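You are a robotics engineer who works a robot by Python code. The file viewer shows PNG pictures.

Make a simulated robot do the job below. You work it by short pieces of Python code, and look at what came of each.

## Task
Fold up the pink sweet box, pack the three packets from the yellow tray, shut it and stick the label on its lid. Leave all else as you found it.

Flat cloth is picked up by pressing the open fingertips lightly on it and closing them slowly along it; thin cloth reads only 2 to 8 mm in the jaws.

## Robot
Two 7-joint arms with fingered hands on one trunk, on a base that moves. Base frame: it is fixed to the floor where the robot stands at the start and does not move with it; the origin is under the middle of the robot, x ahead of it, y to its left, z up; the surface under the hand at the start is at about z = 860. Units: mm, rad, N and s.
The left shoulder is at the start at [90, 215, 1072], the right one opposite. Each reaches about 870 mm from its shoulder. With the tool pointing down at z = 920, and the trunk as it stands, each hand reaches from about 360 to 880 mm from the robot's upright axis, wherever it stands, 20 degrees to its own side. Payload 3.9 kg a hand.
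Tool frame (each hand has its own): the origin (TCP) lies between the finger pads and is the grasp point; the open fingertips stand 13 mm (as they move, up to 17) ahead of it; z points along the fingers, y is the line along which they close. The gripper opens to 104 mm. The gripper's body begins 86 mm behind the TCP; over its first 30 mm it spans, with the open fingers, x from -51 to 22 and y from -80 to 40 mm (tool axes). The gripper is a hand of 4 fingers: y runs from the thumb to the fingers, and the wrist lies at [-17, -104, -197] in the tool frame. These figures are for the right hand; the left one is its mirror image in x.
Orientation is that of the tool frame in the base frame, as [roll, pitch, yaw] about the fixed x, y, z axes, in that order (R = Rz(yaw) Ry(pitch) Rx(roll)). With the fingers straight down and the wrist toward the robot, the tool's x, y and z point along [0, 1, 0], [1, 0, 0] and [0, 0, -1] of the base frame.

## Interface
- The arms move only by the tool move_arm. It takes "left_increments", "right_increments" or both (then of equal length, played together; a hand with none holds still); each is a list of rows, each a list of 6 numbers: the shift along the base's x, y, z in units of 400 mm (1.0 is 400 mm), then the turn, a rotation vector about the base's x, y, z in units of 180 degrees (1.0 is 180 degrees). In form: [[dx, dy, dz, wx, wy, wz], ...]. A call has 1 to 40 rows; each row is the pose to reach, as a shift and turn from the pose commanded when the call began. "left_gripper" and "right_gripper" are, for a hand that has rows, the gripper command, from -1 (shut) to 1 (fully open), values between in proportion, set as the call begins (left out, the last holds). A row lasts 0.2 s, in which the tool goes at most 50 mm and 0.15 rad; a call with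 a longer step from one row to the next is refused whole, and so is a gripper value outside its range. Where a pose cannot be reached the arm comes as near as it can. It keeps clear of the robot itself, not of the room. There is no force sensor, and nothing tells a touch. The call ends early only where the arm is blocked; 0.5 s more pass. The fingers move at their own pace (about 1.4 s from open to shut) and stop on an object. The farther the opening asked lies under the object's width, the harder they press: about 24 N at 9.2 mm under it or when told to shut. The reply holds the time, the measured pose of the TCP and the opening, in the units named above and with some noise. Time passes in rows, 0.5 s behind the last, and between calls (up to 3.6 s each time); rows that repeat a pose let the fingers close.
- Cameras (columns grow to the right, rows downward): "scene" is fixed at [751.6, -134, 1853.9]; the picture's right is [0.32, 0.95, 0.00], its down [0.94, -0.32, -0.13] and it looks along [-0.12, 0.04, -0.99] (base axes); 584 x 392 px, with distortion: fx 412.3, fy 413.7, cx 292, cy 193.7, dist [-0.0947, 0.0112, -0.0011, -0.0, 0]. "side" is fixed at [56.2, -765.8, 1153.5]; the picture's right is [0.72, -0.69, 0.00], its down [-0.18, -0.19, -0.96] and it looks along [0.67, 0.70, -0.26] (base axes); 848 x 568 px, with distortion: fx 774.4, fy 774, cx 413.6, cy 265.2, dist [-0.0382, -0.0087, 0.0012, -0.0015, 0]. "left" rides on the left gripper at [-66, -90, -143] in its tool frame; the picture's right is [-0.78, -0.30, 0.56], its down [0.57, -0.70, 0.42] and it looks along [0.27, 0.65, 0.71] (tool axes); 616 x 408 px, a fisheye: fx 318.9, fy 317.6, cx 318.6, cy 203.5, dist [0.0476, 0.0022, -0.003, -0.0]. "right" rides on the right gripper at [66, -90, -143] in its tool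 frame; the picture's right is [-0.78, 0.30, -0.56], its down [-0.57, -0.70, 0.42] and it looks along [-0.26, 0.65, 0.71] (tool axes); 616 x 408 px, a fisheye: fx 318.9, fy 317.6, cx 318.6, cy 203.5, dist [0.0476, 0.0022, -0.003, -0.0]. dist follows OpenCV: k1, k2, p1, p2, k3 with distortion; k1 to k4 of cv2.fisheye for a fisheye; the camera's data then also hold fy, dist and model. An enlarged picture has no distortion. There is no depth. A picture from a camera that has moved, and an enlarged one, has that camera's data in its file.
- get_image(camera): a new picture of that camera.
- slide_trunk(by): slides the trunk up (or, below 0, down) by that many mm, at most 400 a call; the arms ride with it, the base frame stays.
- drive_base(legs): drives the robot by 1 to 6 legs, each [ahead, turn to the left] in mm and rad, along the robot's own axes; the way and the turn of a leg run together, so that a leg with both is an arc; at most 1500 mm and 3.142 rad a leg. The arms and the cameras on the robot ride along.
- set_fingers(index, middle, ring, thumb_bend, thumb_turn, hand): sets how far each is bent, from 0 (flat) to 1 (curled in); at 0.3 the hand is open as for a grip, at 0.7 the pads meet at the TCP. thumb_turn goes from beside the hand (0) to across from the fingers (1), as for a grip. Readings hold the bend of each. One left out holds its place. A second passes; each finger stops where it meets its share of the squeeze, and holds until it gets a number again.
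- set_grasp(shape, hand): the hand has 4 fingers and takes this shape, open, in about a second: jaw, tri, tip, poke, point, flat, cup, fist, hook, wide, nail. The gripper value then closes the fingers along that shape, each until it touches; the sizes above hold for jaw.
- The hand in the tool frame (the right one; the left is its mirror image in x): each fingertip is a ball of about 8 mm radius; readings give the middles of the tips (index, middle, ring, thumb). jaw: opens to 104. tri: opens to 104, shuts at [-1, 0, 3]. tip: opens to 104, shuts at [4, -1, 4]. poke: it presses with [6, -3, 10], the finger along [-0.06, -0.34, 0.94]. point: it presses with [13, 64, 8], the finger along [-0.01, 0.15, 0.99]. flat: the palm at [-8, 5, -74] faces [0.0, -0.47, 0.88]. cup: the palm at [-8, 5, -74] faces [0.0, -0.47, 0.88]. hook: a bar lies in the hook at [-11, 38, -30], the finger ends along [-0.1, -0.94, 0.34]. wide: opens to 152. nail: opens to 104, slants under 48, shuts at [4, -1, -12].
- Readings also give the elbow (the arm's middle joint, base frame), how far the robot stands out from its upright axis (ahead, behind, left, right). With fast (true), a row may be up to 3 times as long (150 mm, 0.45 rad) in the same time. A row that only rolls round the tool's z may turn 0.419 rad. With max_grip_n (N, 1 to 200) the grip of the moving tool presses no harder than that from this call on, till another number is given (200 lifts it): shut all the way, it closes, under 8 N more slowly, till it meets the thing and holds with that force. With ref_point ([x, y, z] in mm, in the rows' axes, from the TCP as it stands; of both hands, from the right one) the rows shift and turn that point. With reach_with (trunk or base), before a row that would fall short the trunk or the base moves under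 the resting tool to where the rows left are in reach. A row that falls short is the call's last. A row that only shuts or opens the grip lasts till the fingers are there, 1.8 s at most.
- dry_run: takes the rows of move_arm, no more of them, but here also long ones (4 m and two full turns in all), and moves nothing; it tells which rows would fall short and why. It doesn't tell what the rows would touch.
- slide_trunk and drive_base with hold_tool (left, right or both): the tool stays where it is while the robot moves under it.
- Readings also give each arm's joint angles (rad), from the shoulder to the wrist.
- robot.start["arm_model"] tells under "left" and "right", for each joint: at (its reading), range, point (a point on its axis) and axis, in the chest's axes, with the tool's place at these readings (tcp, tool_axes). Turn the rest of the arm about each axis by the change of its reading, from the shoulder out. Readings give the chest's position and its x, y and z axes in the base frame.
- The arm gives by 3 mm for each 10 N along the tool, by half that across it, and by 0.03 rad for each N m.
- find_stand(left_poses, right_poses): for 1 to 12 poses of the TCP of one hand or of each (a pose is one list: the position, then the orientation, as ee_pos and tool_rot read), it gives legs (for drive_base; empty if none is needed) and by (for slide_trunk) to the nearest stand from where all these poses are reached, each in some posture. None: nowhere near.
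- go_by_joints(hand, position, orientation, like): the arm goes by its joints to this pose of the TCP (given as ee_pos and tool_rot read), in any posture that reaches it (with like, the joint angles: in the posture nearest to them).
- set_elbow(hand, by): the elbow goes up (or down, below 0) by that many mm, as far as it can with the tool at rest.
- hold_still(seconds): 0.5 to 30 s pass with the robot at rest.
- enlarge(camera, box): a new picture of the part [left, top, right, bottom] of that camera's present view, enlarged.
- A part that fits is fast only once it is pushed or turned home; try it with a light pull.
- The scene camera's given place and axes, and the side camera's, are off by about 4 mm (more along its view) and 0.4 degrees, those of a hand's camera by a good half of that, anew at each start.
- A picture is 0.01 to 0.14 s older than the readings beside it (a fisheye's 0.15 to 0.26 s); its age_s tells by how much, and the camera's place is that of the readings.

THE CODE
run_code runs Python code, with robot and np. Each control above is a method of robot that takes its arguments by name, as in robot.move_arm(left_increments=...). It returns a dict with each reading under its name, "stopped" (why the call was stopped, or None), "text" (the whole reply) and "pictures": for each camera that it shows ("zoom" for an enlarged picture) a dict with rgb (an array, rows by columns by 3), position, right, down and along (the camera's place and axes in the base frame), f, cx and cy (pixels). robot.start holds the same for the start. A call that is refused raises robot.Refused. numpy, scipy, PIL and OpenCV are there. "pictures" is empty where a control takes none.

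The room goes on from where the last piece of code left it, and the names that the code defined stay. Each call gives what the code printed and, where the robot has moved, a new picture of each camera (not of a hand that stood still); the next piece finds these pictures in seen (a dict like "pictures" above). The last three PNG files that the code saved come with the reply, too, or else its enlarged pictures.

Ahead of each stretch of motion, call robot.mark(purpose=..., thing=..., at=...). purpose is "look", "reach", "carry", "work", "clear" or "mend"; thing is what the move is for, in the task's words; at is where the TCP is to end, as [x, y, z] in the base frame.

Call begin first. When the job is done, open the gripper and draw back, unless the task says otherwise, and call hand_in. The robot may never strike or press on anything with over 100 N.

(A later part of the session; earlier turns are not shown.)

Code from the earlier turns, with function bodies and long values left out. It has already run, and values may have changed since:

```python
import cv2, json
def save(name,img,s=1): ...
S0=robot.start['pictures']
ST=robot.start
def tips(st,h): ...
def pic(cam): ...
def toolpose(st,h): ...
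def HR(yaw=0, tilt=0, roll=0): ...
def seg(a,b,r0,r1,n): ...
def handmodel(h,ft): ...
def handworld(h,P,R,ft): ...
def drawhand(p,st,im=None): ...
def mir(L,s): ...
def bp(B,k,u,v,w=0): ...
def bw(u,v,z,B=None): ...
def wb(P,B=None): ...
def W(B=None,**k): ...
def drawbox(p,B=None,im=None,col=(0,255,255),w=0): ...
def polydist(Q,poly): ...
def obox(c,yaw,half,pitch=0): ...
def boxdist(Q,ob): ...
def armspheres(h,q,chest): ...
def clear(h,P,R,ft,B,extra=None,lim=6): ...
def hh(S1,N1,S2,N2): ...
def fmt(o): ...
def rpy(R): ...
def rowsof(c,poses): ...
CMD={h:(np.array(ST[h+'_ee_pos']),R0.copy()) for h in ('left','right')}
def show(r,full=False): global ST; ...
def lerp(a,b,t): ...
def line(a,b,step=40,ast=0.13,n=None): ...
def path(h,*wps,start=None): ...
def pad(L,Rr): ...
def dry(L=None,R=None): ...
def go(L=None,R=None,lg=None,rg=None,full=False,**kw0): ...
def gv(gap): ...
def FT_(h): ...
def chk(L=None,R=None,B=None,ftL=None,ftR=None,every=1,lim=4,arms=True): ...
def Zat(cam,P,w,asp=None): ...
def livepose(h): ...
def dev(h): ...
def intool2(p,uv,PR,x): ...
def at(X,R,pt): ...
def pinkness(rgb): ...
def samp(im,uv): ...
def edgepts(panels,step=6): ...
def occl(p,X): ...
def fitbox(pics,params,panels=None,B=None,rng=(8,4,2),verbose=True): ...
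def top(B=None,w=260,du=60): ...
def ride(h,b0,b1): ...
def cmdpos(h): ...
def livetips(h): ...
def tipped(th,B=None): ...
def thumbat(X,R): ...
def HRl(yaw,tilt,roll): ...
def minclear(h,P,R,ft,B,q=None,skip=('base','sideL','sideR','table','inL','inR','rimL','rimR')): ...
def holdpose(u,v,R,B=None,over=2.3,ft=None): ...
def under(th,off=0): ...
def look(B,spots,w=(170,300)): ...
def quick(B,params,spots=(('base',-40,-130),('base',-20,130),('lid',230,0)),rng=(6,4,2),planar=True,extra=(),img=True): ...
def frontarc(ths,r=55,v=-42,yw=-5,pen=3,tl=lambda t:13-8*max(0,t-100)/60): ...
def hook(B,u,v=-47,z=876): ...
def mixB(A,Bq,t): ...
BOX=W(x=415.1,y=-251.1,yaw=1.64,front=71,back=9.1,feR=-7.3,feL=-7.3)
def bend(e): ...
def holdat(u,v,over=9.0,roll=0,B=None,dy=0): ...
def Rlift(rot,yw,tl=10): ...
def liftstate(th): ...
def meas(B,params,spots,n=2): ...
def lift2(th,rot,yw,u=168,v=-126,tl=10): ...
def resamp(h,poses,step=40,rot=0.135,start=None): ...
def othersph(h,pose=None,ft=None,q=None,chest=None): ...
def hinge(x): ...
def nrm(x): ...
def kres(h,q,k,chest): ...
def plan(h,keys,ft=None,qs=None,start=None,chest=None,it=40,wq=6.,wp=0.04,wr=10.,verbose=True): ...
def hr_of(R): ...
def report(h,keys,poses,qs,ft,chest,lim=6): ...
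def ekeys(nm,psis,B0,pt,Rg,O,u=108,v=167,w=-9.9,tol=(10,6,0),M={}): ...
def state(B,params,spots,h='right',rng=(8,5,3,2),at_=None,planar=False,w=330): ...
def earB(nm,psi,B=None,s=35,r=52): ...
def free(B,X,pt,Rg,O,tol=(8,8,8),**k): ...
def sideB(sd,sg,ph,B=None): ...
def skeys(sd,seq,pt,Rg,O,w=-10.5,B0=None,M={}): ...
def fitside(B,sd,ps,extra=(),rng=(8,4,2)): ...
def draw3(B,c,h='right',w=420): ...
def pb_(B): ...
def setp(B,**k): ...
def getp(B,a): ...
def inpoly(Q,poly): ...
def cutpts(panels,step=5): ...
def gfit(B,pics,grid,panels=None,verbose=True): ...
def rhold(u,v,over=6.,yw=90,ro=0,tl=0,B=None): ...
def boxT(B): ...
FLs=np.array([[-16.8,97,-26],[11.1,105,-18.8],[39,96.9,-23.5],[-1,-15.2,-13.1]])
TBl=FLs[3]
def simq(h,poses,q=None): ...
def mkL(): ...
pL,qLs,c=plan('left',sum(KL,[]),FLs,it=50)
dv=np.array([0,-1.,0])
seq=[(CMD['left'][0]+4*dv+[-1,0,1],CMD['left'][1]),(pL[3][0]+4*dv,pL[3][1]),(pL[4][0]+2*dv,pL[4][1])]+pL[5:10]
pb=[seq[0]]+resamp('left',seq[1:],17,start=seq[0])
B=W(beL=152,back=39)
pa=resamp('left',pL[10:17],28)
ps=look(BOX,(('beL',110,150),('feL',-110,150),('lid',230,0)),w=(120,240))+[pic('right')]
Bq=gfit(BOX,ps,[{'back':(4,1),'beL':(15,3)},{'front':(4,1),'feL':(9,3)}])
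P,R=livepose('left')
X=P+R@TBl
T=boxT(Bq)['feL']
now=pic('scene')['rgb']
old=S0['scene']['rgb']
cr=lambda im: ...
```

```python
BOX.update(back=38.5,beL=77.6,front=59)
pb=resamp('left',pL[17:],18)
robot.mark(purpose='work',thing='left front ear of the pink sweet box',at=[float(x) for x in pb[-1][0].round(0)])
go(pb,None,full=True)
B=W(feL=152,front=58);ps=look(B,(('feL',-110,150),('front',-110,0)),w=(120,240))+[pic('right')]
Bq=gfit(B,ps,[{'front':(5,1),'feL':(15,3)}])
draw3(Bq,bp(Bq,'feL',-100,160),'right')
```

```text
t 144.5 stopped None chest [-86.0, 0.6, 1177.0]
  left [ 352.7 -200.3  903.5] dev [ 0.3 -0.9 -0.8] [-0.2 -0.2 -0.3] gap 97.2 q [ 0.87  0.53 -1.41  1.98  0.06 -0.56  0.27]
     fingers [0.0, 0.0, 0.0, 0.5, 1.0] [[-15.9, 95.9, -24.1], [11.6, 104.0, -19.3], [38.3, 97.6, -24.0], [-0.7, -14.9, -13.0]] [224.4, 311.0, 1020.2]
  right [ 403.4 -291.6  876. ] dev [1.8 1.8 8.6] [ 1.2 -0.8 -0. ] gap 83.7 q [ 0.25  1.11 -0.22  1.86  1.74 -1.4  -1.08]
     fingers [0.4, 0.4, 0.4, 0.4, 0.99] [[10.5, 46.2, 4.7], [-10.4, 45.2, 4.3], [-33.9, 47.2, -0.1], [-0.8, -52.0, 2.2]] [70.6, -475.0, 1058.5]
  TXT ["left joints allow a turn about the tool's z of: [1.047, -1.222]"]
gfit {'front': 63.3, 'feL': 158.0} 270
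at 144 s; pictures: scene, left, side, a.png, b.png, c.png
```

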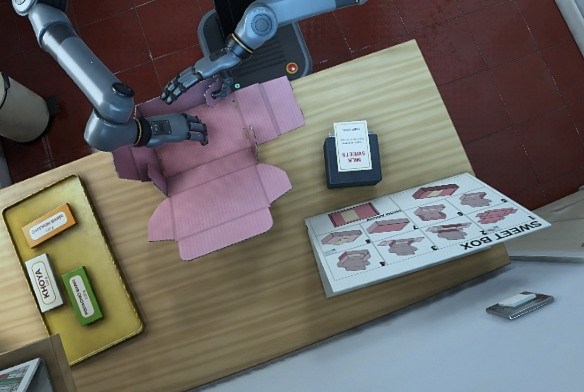

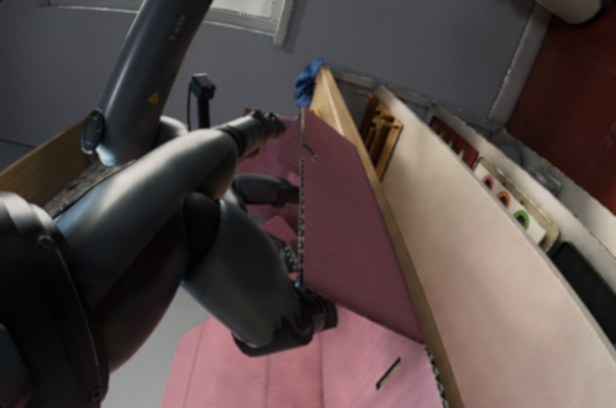

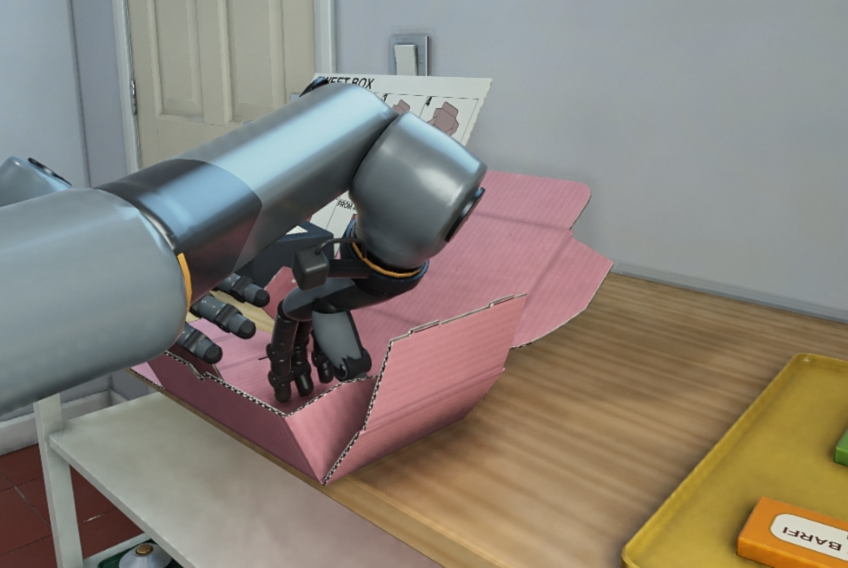

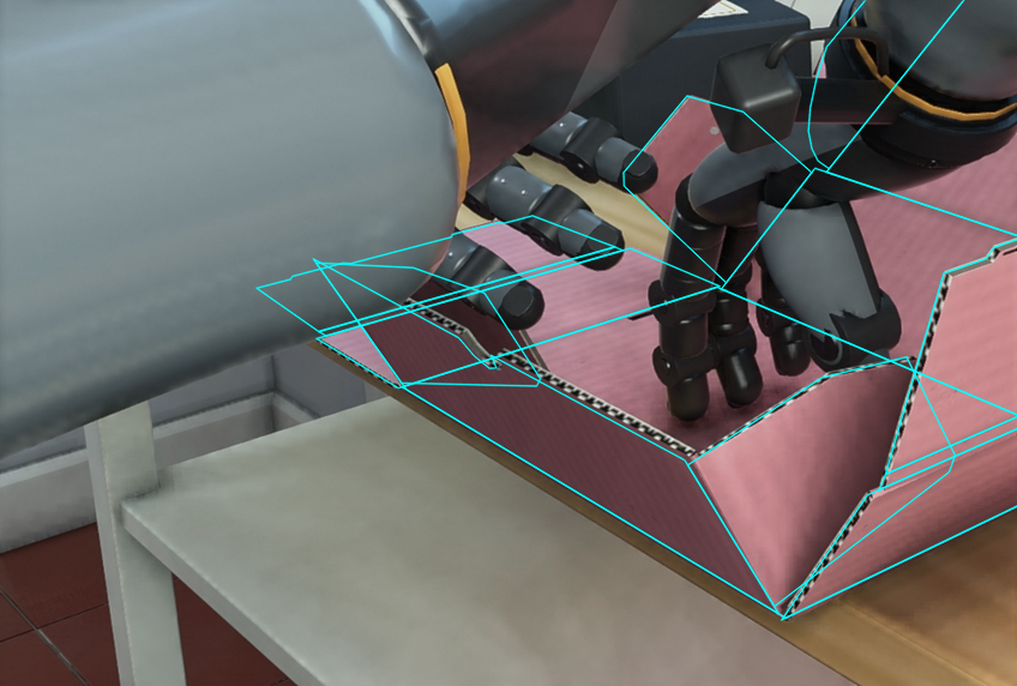

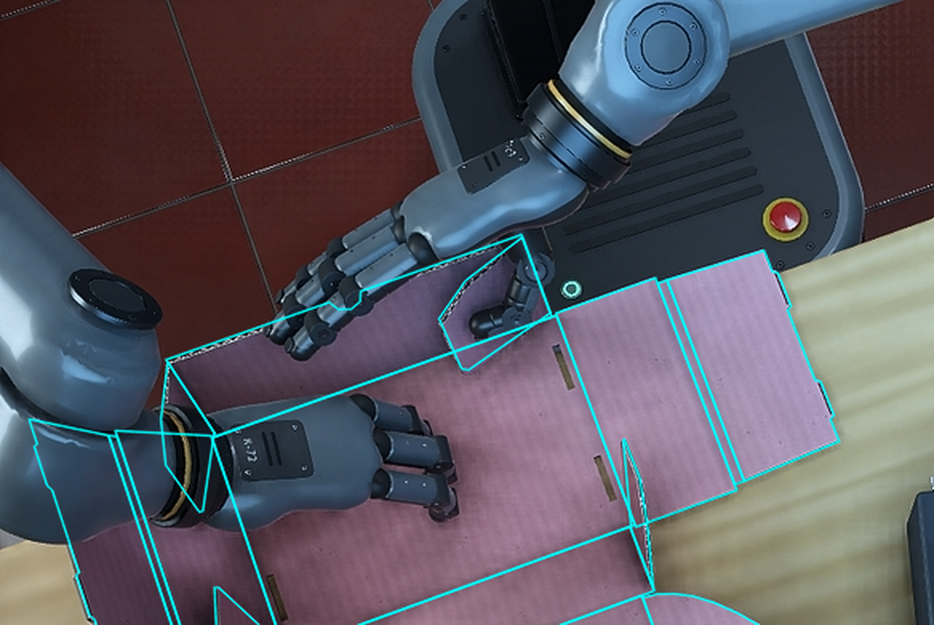

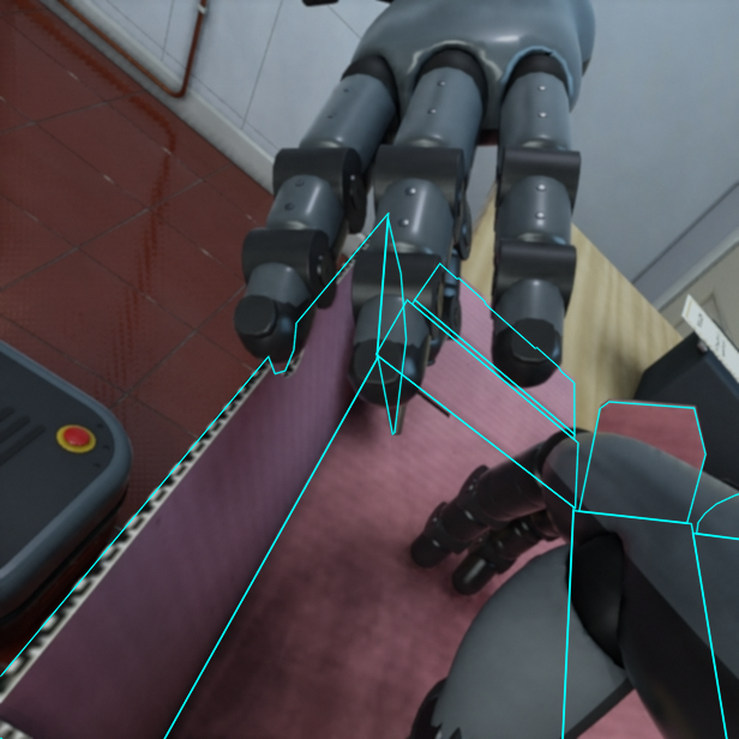

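```python
BOX.update(front=64,feL=77)
OR=othersph('right',toolpose(ST,'right'));Rg=HR(-86,20,26)
kE=ekeys('feL',(130,100),W(feL=0),TBl,CMD['left'][1],OR,u=108,v=164,w=-12.5,tol=(5,5,1))+[free(BOX,bw(-45,165,905),TBl,Rg,OR,(15,15,12)),free(BOX,bw(-72,220,888),TBl,Rg,OR,(15,15,10)),free(BOX,bw(-86,254,864),TBl,Rg,OR,(6,8,4),m=7),free(BOX,bw(-81,254,846),TBl,Rg,OR,(3,4,1),m=3),free(BOX,bw(-64,244,845),TBl,Rg,OR,(0.5,1,0.5),m=2,M={'table':3.5})]
SEQL=[(8,3,51,-62),(20,6,50,-52),(35,9,49,-42),(52,11,48,-36),(70,13,47,-36),(84,15,48,-35),(95,20,48,-34),(99,36,46,-34)]
kF=skeys('L',SEQL,TBl,Rg,OR,w=-10.8)
pL,qLs,c=plan('left',kE+kF,FLs,it=50)
pa=resamp('left',pL[:4],32)+resamp('left',pL[4:7],16,start=pL[3]);pb=resamp('left',pL[7:],20,start=pL[6])
print(simq('left',pa+pb).round(2)[::3]);dry(pa+pb,None)
save('a.png',drawbox(Zat('scene',bw(-60,245,860),70),BOX),1.5)
```

```text
cost 48.2
0 feL130 [ 366. -179.  913.] [-98.  23.  38.]  feL[-112.  161.  -14.] | thumbtip/feL:4 HH18 q [ 0.8  0.6 -1.4  2.   0.1 -0.5  0.3]
1 feL100 [ 374. -153.  911.] [-94.  24.  34.]  feL[-108.  162.  -14.] | thumbtip/feL:4 HH20 q [ 0.8  0.7 -1.3  2.1  0.1 -0.5  0.3]
2  [ 371. -106.  901.] [-89.  24.  31.]  None[363. -87. 905.] |   q [ 0.7  0.8 -1.3  2.1  0.1 -0.4  0.3]
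3  [344. -57. 890.] [-85.  24.  26.]  None[335. -39. 895.] |   q [ 0.6  1.  -1.2  2.3  0.1 -0.4  0.3]
4  [331. -20. 859.] [-81.  20.  22.]  None[322.  -3. 865.] |   q [ 0.5  1.  -1.2  2.3  0.1 -0.4  0.4]
5  [337. -18. 841.] [-78.  20.  20.]  None[328.  -1. 847.] |   q [ 0.5  1.  -1.2  2.3  0.1 -0.4  0.4]
6  [353. -25. 840.] [-75.  21.  18.]  None[343.  -8. 846.] | thumb/inL:3 thumbtip/table:6 middletip/feL:6  q [ 0.5  1.  -1.2  2.2  0.1 -0.4  0.4]
7 8,3 [357. -26. 866.] [-73.  24.  16.]  inL[-60. 244. -11.] | thumbtip/inL:1 thumb/inL:1  q [ 0.5  1.  -1.2  2.2  0.2 -0.4  0.4]
8 20,6 [366. -33. 895.] [-76.  24.  18.]  inL[-52. 241. -11.] | thumbtip/inL:1 thumb/inL:3  q [ 0.6  1.  -1.2  2.3  0.2 -0.5  0.4]
9 35,9 [375. -50. 926.] [-78.  24.  20.]  inL[-42. 240. -11.] | thumbtip/inL:1 thumb/inL:5  q [ 0.7  1.  -1.2  2.3  0.3 -0.5  0.5]
10 52,11 [382. -77. 954.] [-80.  25.  21.]  inL[-36. 238. -11.] | thumbtip/inL:1  q [ 0.8  1.  -1.2  2.3  0.3 -0.5  0.5]
11 70,13 [ 383. -112.  972.] [-82.  25.  22.]  inL[-36. 238. -11.] | thumbtip/inL:1  q [ 0.9  0.9 -1.2  2.2  0.3 -0.6  0.5]
12 84,15 [ 384. -144.  980.] [-83.  25.  22.]  inL[-35. 239. -11.] | thumbtip/inL:1  q [ 1.   0.8 -1.3  2.2  0.4 -0.6  0.5]
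13 95,20 [ 385. -172.  979.] [-84.  25.  22.]  inL[-34. 239. -11.] | thumbtip/inL:1  q [ 1.   0.7 -1.3  2.1  0.4 -0.6  0.5]
14 99,36 [ 386. -192.  970.] [-85.  25.  22.]  inL[-34. 237. -11.] | thumbtip/inL:1 thumb/inL:5  q [ 1.   0.6 -1.3  2.   0.4 -0.6  0.5]
[[ 0.8   0.62 -1.35  2.02  0.05 -0.46  0.29  0.01]
 [ 0.65  0.88 -1.28  2.2   0.07 -0.44  0.37  0.01]
 [ 0.54  1.02 -1.27  2.29  0.05 -0.43  0.4   0.  ]
 [ 0.5   1.02 -1.27  2.24  0.07 -0.44  0.42  0.  ]
 [ 0.56  1.02 -1.22  2.26  0.16 -0.44  0.48  0.  ]
 [ 0.73  1.   -1.23  2.29  0.27 -0.49  0.47  0.  ]
 [ 0.87  0.89 -1.24  2.25  0.33 -0.56  0.47  0.  ]
 [ 0.97  0.72 -1.26  2.15  0.36 -0.62  0.47  0.  ]]
DRY ['every row is in reach']
at 144 s; pictures: scene, side, a.png
```

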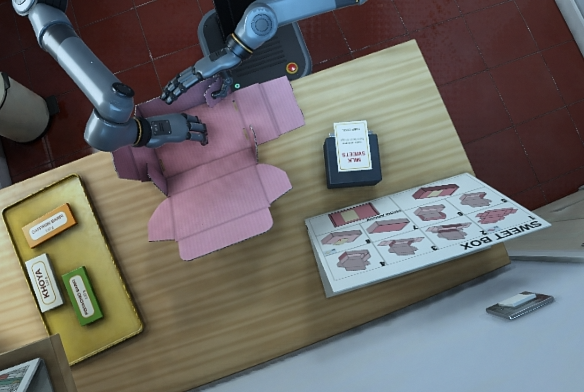

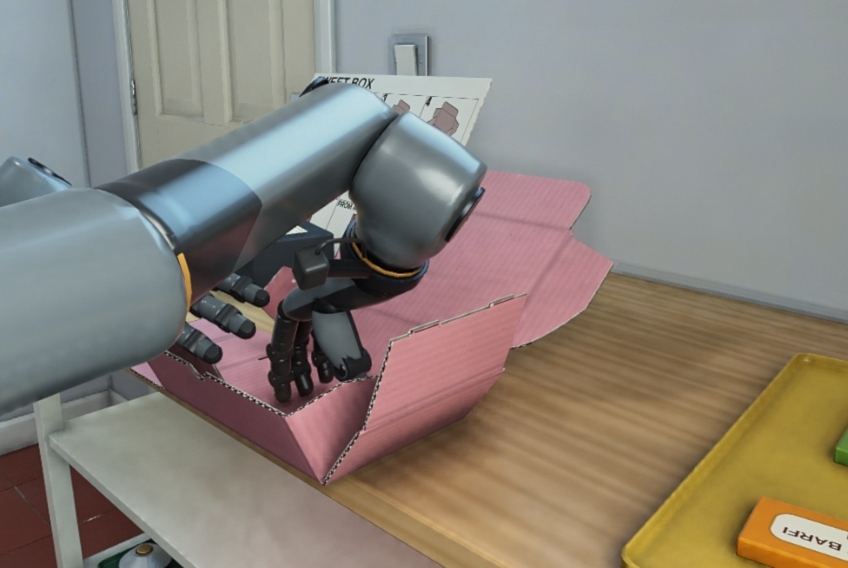

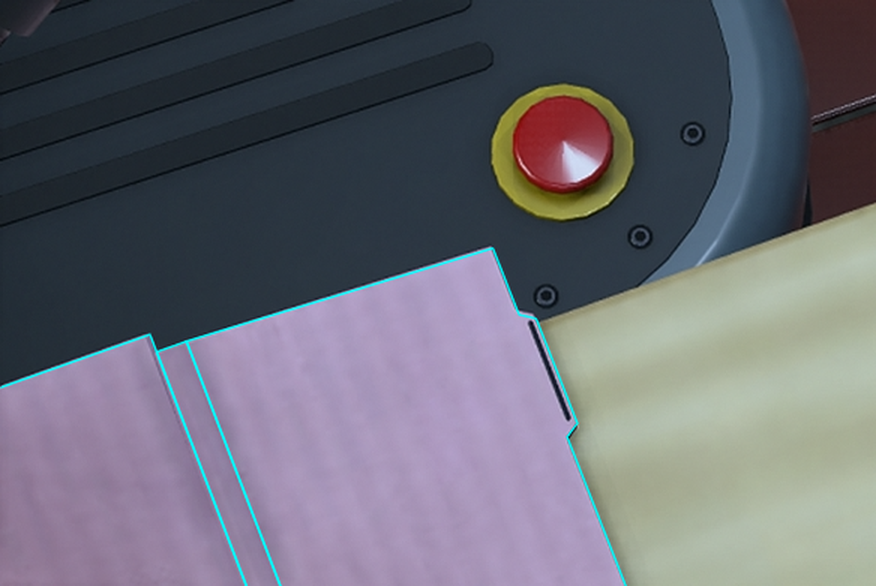

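```python
robot.mark(purpose='reach',thing='left side panel of the pink sweet box',at=[float(x) for x in pa[-1][0].round(0)])
go(pa,None)
ps=look(BOX,(('feL',-110,150),('front',-110,0),('inL',0,220)),w=(120,240))+[pic('right')]
Bq=gfit(BOX,ps,[{'front':(6,1),'feL':(12,3)}])
draw3(Bq,bw(-64,244,850),'left',w=300)
P,R=livepose('left');X=P+R@TBl;print('thumb',wb(X,Bq))
```

```text
t 147.2 stopped None chest [-87.5, -0.1, 1176.1]
  left [352.  -27.3 849.3] dev [-0.9 -2.4  9.7] [-2.4 -0.9 -0.5] gap 97.1 q [ 0.49  0.99 -1.23  2.2   0.06 -0.38  0.47]
  right [ 403.8 -293.2  874.3] dev [2.2 0.2 6.9] [ 1.1 -0.8 -0.3] gap 83.7 q [ 0.25  1.11 -0.22  1.86  1.74 -1.4  -1.07]
  TXT ["left joints allow a turn about the tool's z of: [2.443, -1.745]"]
gfit {'front': 71.3, 'feL': 90.0} 369
thumb [-66.052 244.614 853.68 ]
at 147 s; pictures: scene, left, side, a.png, b.png, c.png
```

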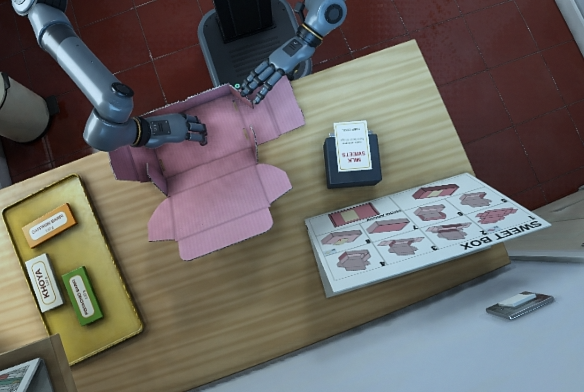

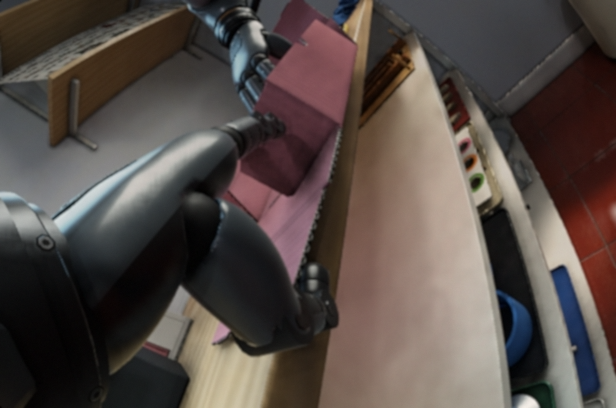

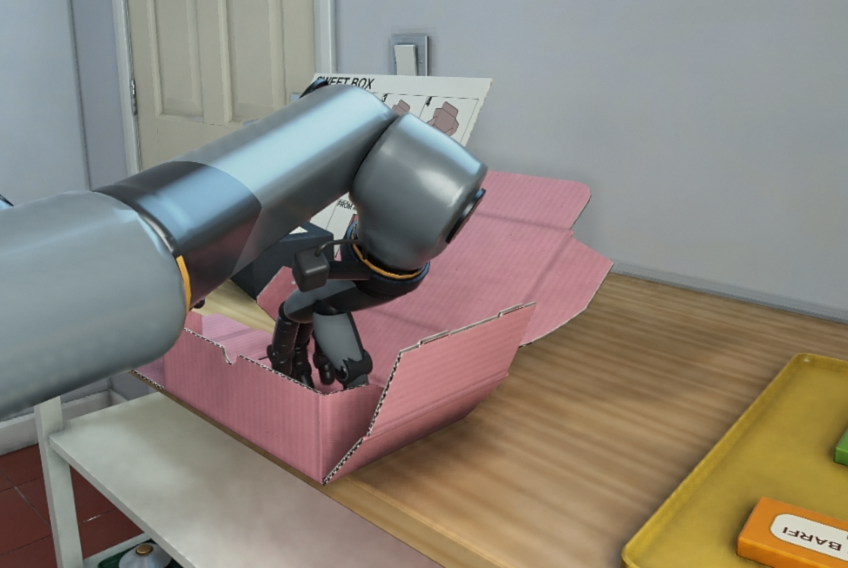

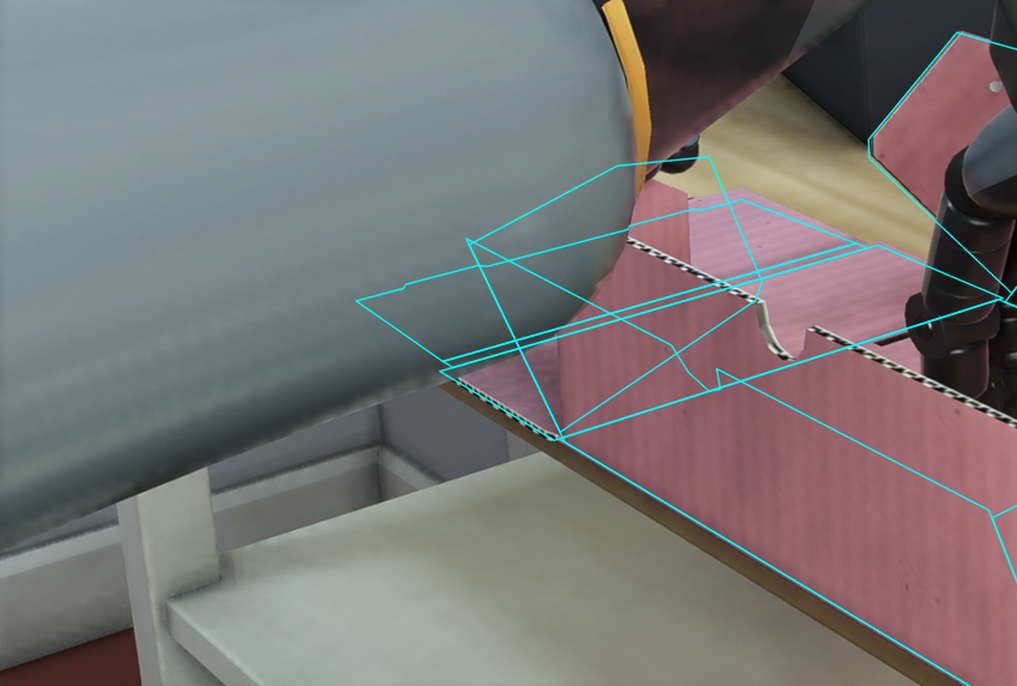

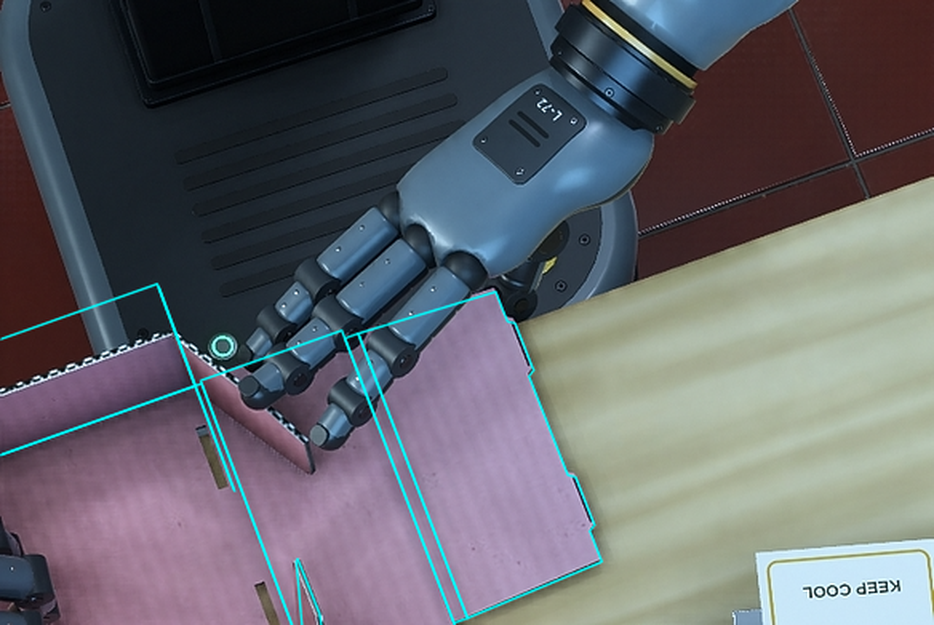

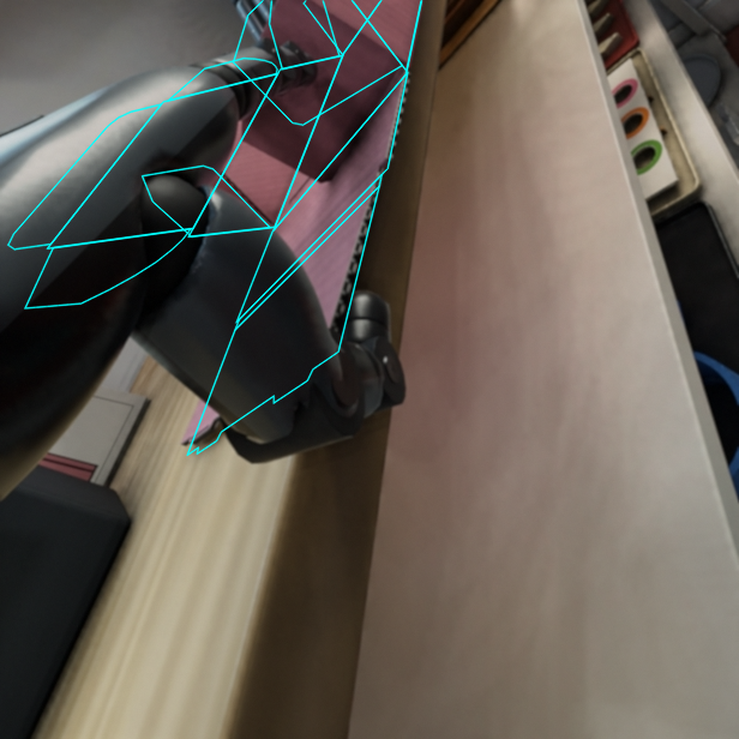

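```python
print(ST['left_bend'],ST['left_fingertips'])
B=W(front=91,feL=66,feR=80,sideR=45);ps=look(B,(('feL',-110,150),('feR',-110,-150),('inR',0,-220)),w=(120,240))+[pic('right')]
Bq=gfit(B,ps,[{'x':(2,1),'y':(2,1)},{'front':(4,1),'feL':(12,3)},{'sideR':(10,2),'phiR':(6,3)},{'feR':(15,1.5)}])
draw3(Bq,bp(Bq,'feR',-100,-150),'right',w=300)
T=boxT(Bq)['feL'];print('tips in feL',(tips(ST,'left')-T[1])@T[0])
```

```text
[0.0, 0.0, 0.0, 0.5, 1.0] [[-15.9, 95.9, -24.1], [10.9, 116.2, -33.8], [38.3, 97.6, -24.0], [-0.7, -14.9, -13.0]]
gfit {'x': 411.9, 'y': -251.8, 'front': 94.5, 'feL': 54.6, 'sideR': 49.3, 'phiR': 19.0, 'feR': 91.4} 679
tips in feL [[-117.612  140.068  -16.46 ]
 [-143.658  154.693    1.765]
 [-137.48   188.447   -2.134]
 [ -67.879  198.06   -98.889]]
at 147 s; pictures: a.png, b.png, c.png
```

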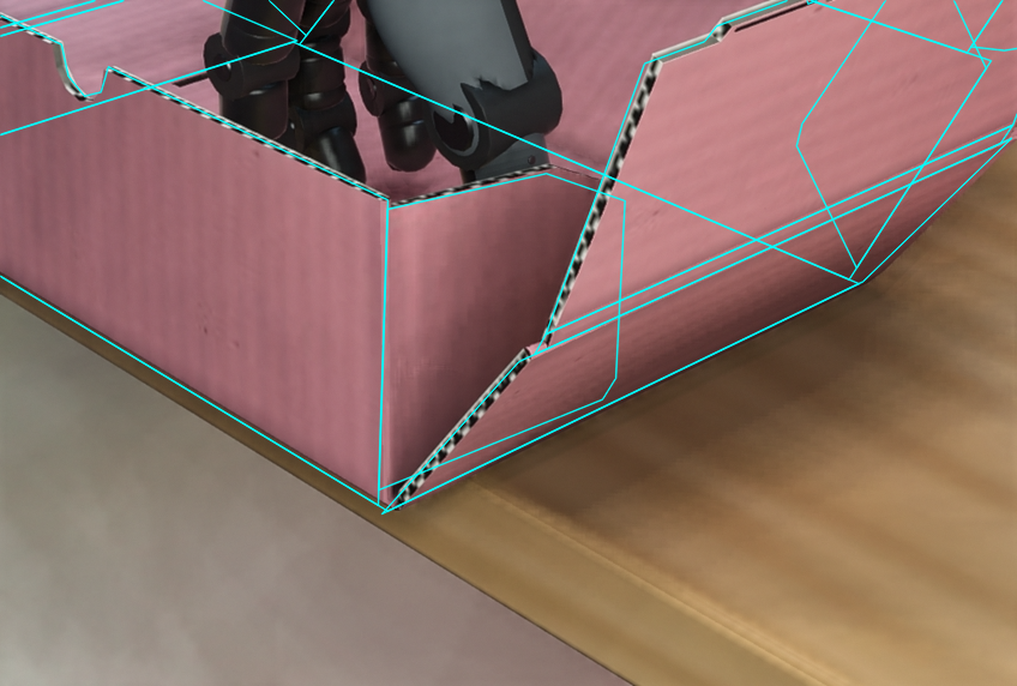

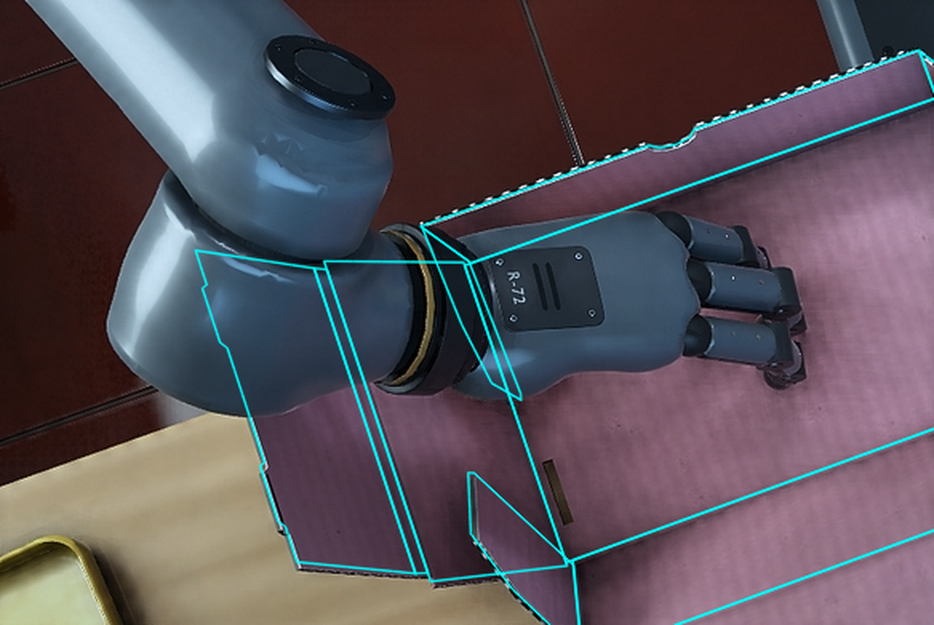

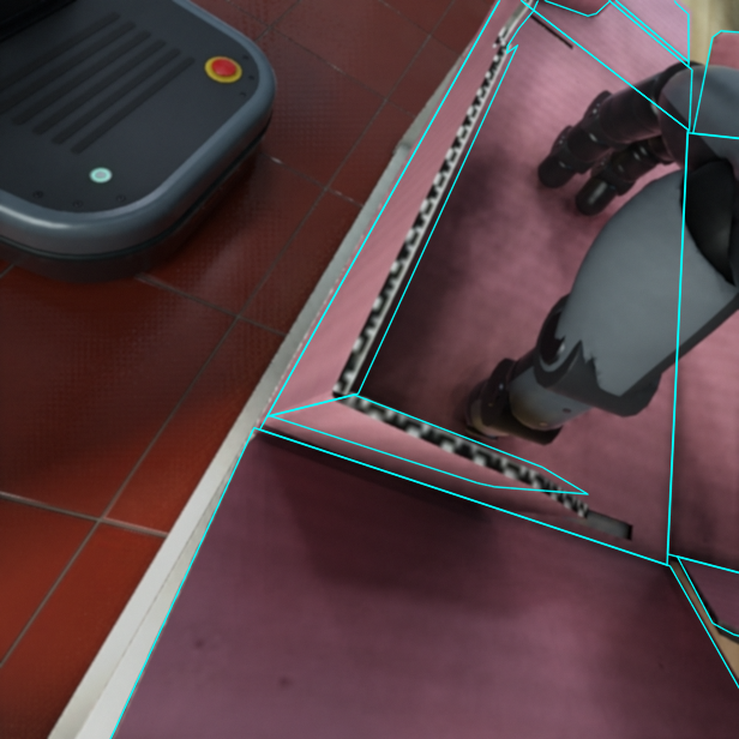

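```python
robot.mark(purpose='work',thing='left side wall of the pink sweet box',at=[float(x) for x in pL[-1][0].round(0)])
go(resamp('left',pL[7:11],18),None,full=True)
B=W(front=70,feL=75,sideL=52,rimL=5,inL=5,sideR=50);ps=look(B,(('feL',-110,150),('feR',-110,-150),('inL',0,220),('inR',0,-220)),w=(120,240))+[pic('right'),pic('left')]
Bq=gfit(B,ps,[{'sideL':(10,2),'phiL':(12,3)},{'front':(12,1.5)},{'feL':(18,3)},{'sideR':(6,1)},{'feR':(9,3)}])
draw3(Bq,bp(Bq,'sideL',0,170),'left')
P,R=livepose('left');X=P+R@TBl;T=boxT(Bq)['inL'];print('thumb in panel',(X-T[1])@T[0])
```

```text
t 149.3 stopped None chest [-86.7, 0.1, 1175.9]
  left [383.4 -78.  953.1] dev [ 1.7 -1.2 -0.5] [-0.1 -0.1 -0.1] gap 97.4 q [ 0.82  0.96 -1.24  2.27  0.31 -0.52  0.47]
     fingers [0.0, 0.0, 0.0, 0.5, 1.0] [[-15.9, 95.9, -24.1], [11.7, 107.9, -21.1], [38.3, 97.6, -24.0], [-0.6, -14.9, -12.7]] [189.6, 414.1, 1073.9]
  right [ 404.1 -293.1  873.9] dev [2.5 0.3 6.5] [ 0.9 -0.7 -0.3] gap 84.2 q [ 0.25  1.11 -0.22  1.87  1.74 -1.4  -1.07]
     fingers [0.4, 0.4, 0.4, 0.4, 0.99] [[11.1, 46.2, 4.8], [-11.4, 46.8, 2.7], [-33.9, 47.2, -0.1], [-0.8, -52.0, 2.2]] [65.9, -477.3, 1057.6]
  TXT ["left joints allow a turn about the tool's z of: [2.094, -1.92]"]
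gfit {'sideL': 48.7, 'phiL': 15.0, 'front': 69.8, 'feL': 72.0, 'sideR': 49.7, 'feR': 77.5} 922
thumb in panel [-35.454 238.177  -8.828]
at 149 s; pictures: scene, left, side, a.png, b.png, c.png
```

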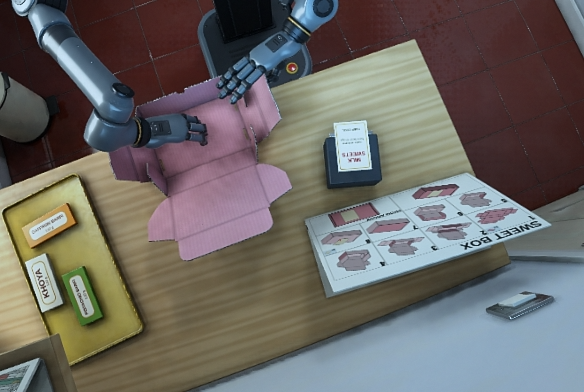

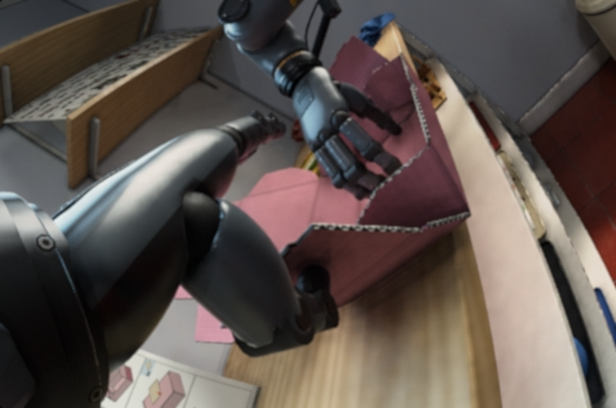

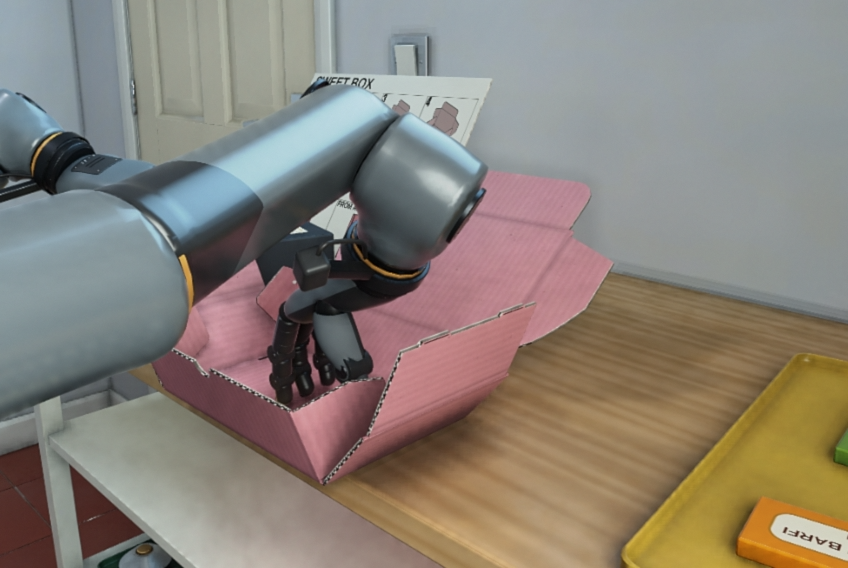

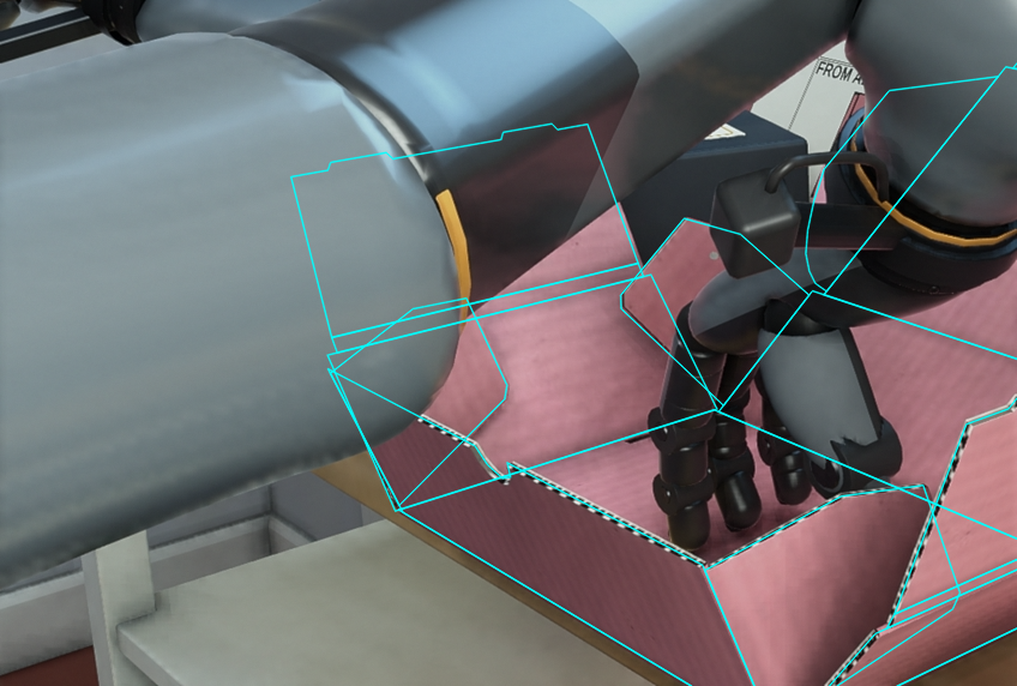

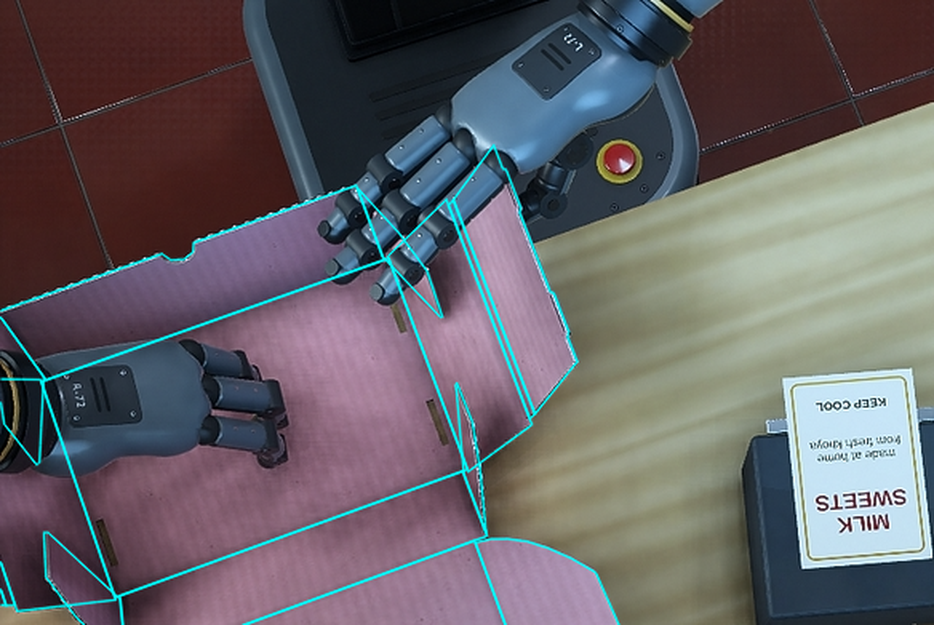

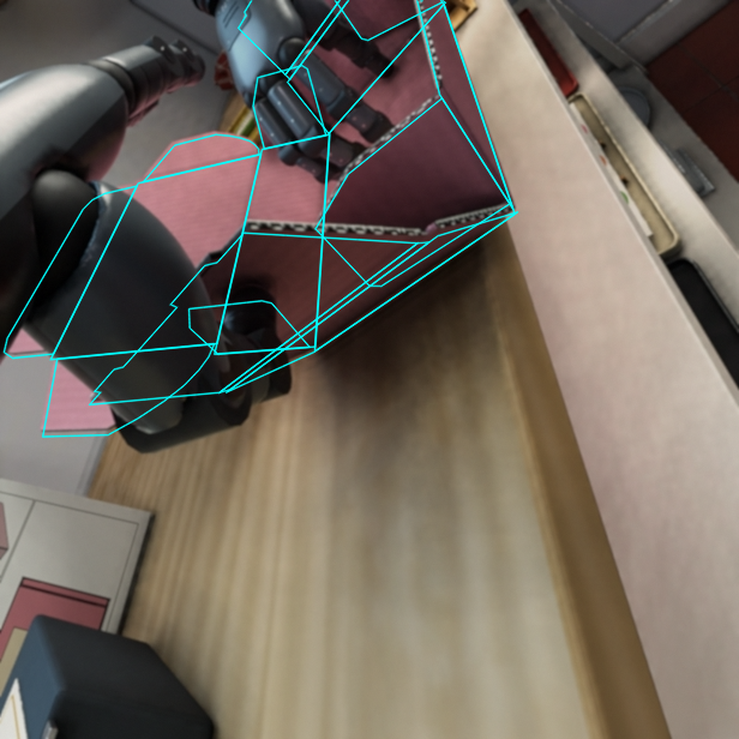

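```python
BOX.update(front=69.8,feL=72,sideR=49.7,feR=77.5)
go(resamp('left',pL[11:],18),None)
B=W(front=68,feL=120,beL=105,sideL=100,rimL=15,inL=15);ps=look(B,(('feL',-110,150),('feR',-110,-150),('inL',0,220)),w=(120,240))+[pic('right'),pic('left')]
Bq=gfit(B,ps,[{'sideL':(10,2),'phiL':(18,3)},{'front':(8,1)},{'feL':(24,4)},{'beL':(20,4)}])
draw3(Bq,bp(Bq,'sideL',0,170),'left')
P,R=livepose('left');X=P+R@TBl;T=boxT(Bq)['inL'];print('thumb in panel',(X-T[1])@T[0],livetips('left'))
```

```text
t 151.2 stopped None chest [-87.3, 1.7, 1177.6]
  left [ 385.3 -192.5  971.1] dev [-0.3 -0.6  0.8] [-0.2 -0.2  0. ] gap 97.0 q [ 1.01  0.6  -1.3   2.04  0.34 -0.62  0.48]
  right [ 403.3 -290.6  875.1] dev [1.7 2.8 7.7] [ 1.1 -0.8 -0.2] gap 83.9 q [ 0.25  1.11 -0.22  1.86  1.74 -1.4  -1.07]
  TXT ["left joints allow a turn about the tool's z of: [0.524, -1.396]"]
gfit {'sideL': 88.9, 'phiL': 45.6, 'front': 66.5, 'feL': 135.5, 'beL': 115.7} 708
thumb in panel [-35.74  243.456  -1.376] [[-17.442  95.698 -24.098]
 [ 11.169 108.097 -21.722]
 [ 38.603  97.682 -24.155]
 [  0.055 -14.717 -12.993]]
at 151 s; pictures: scene, left, side, a.png, b.png, c.png
```

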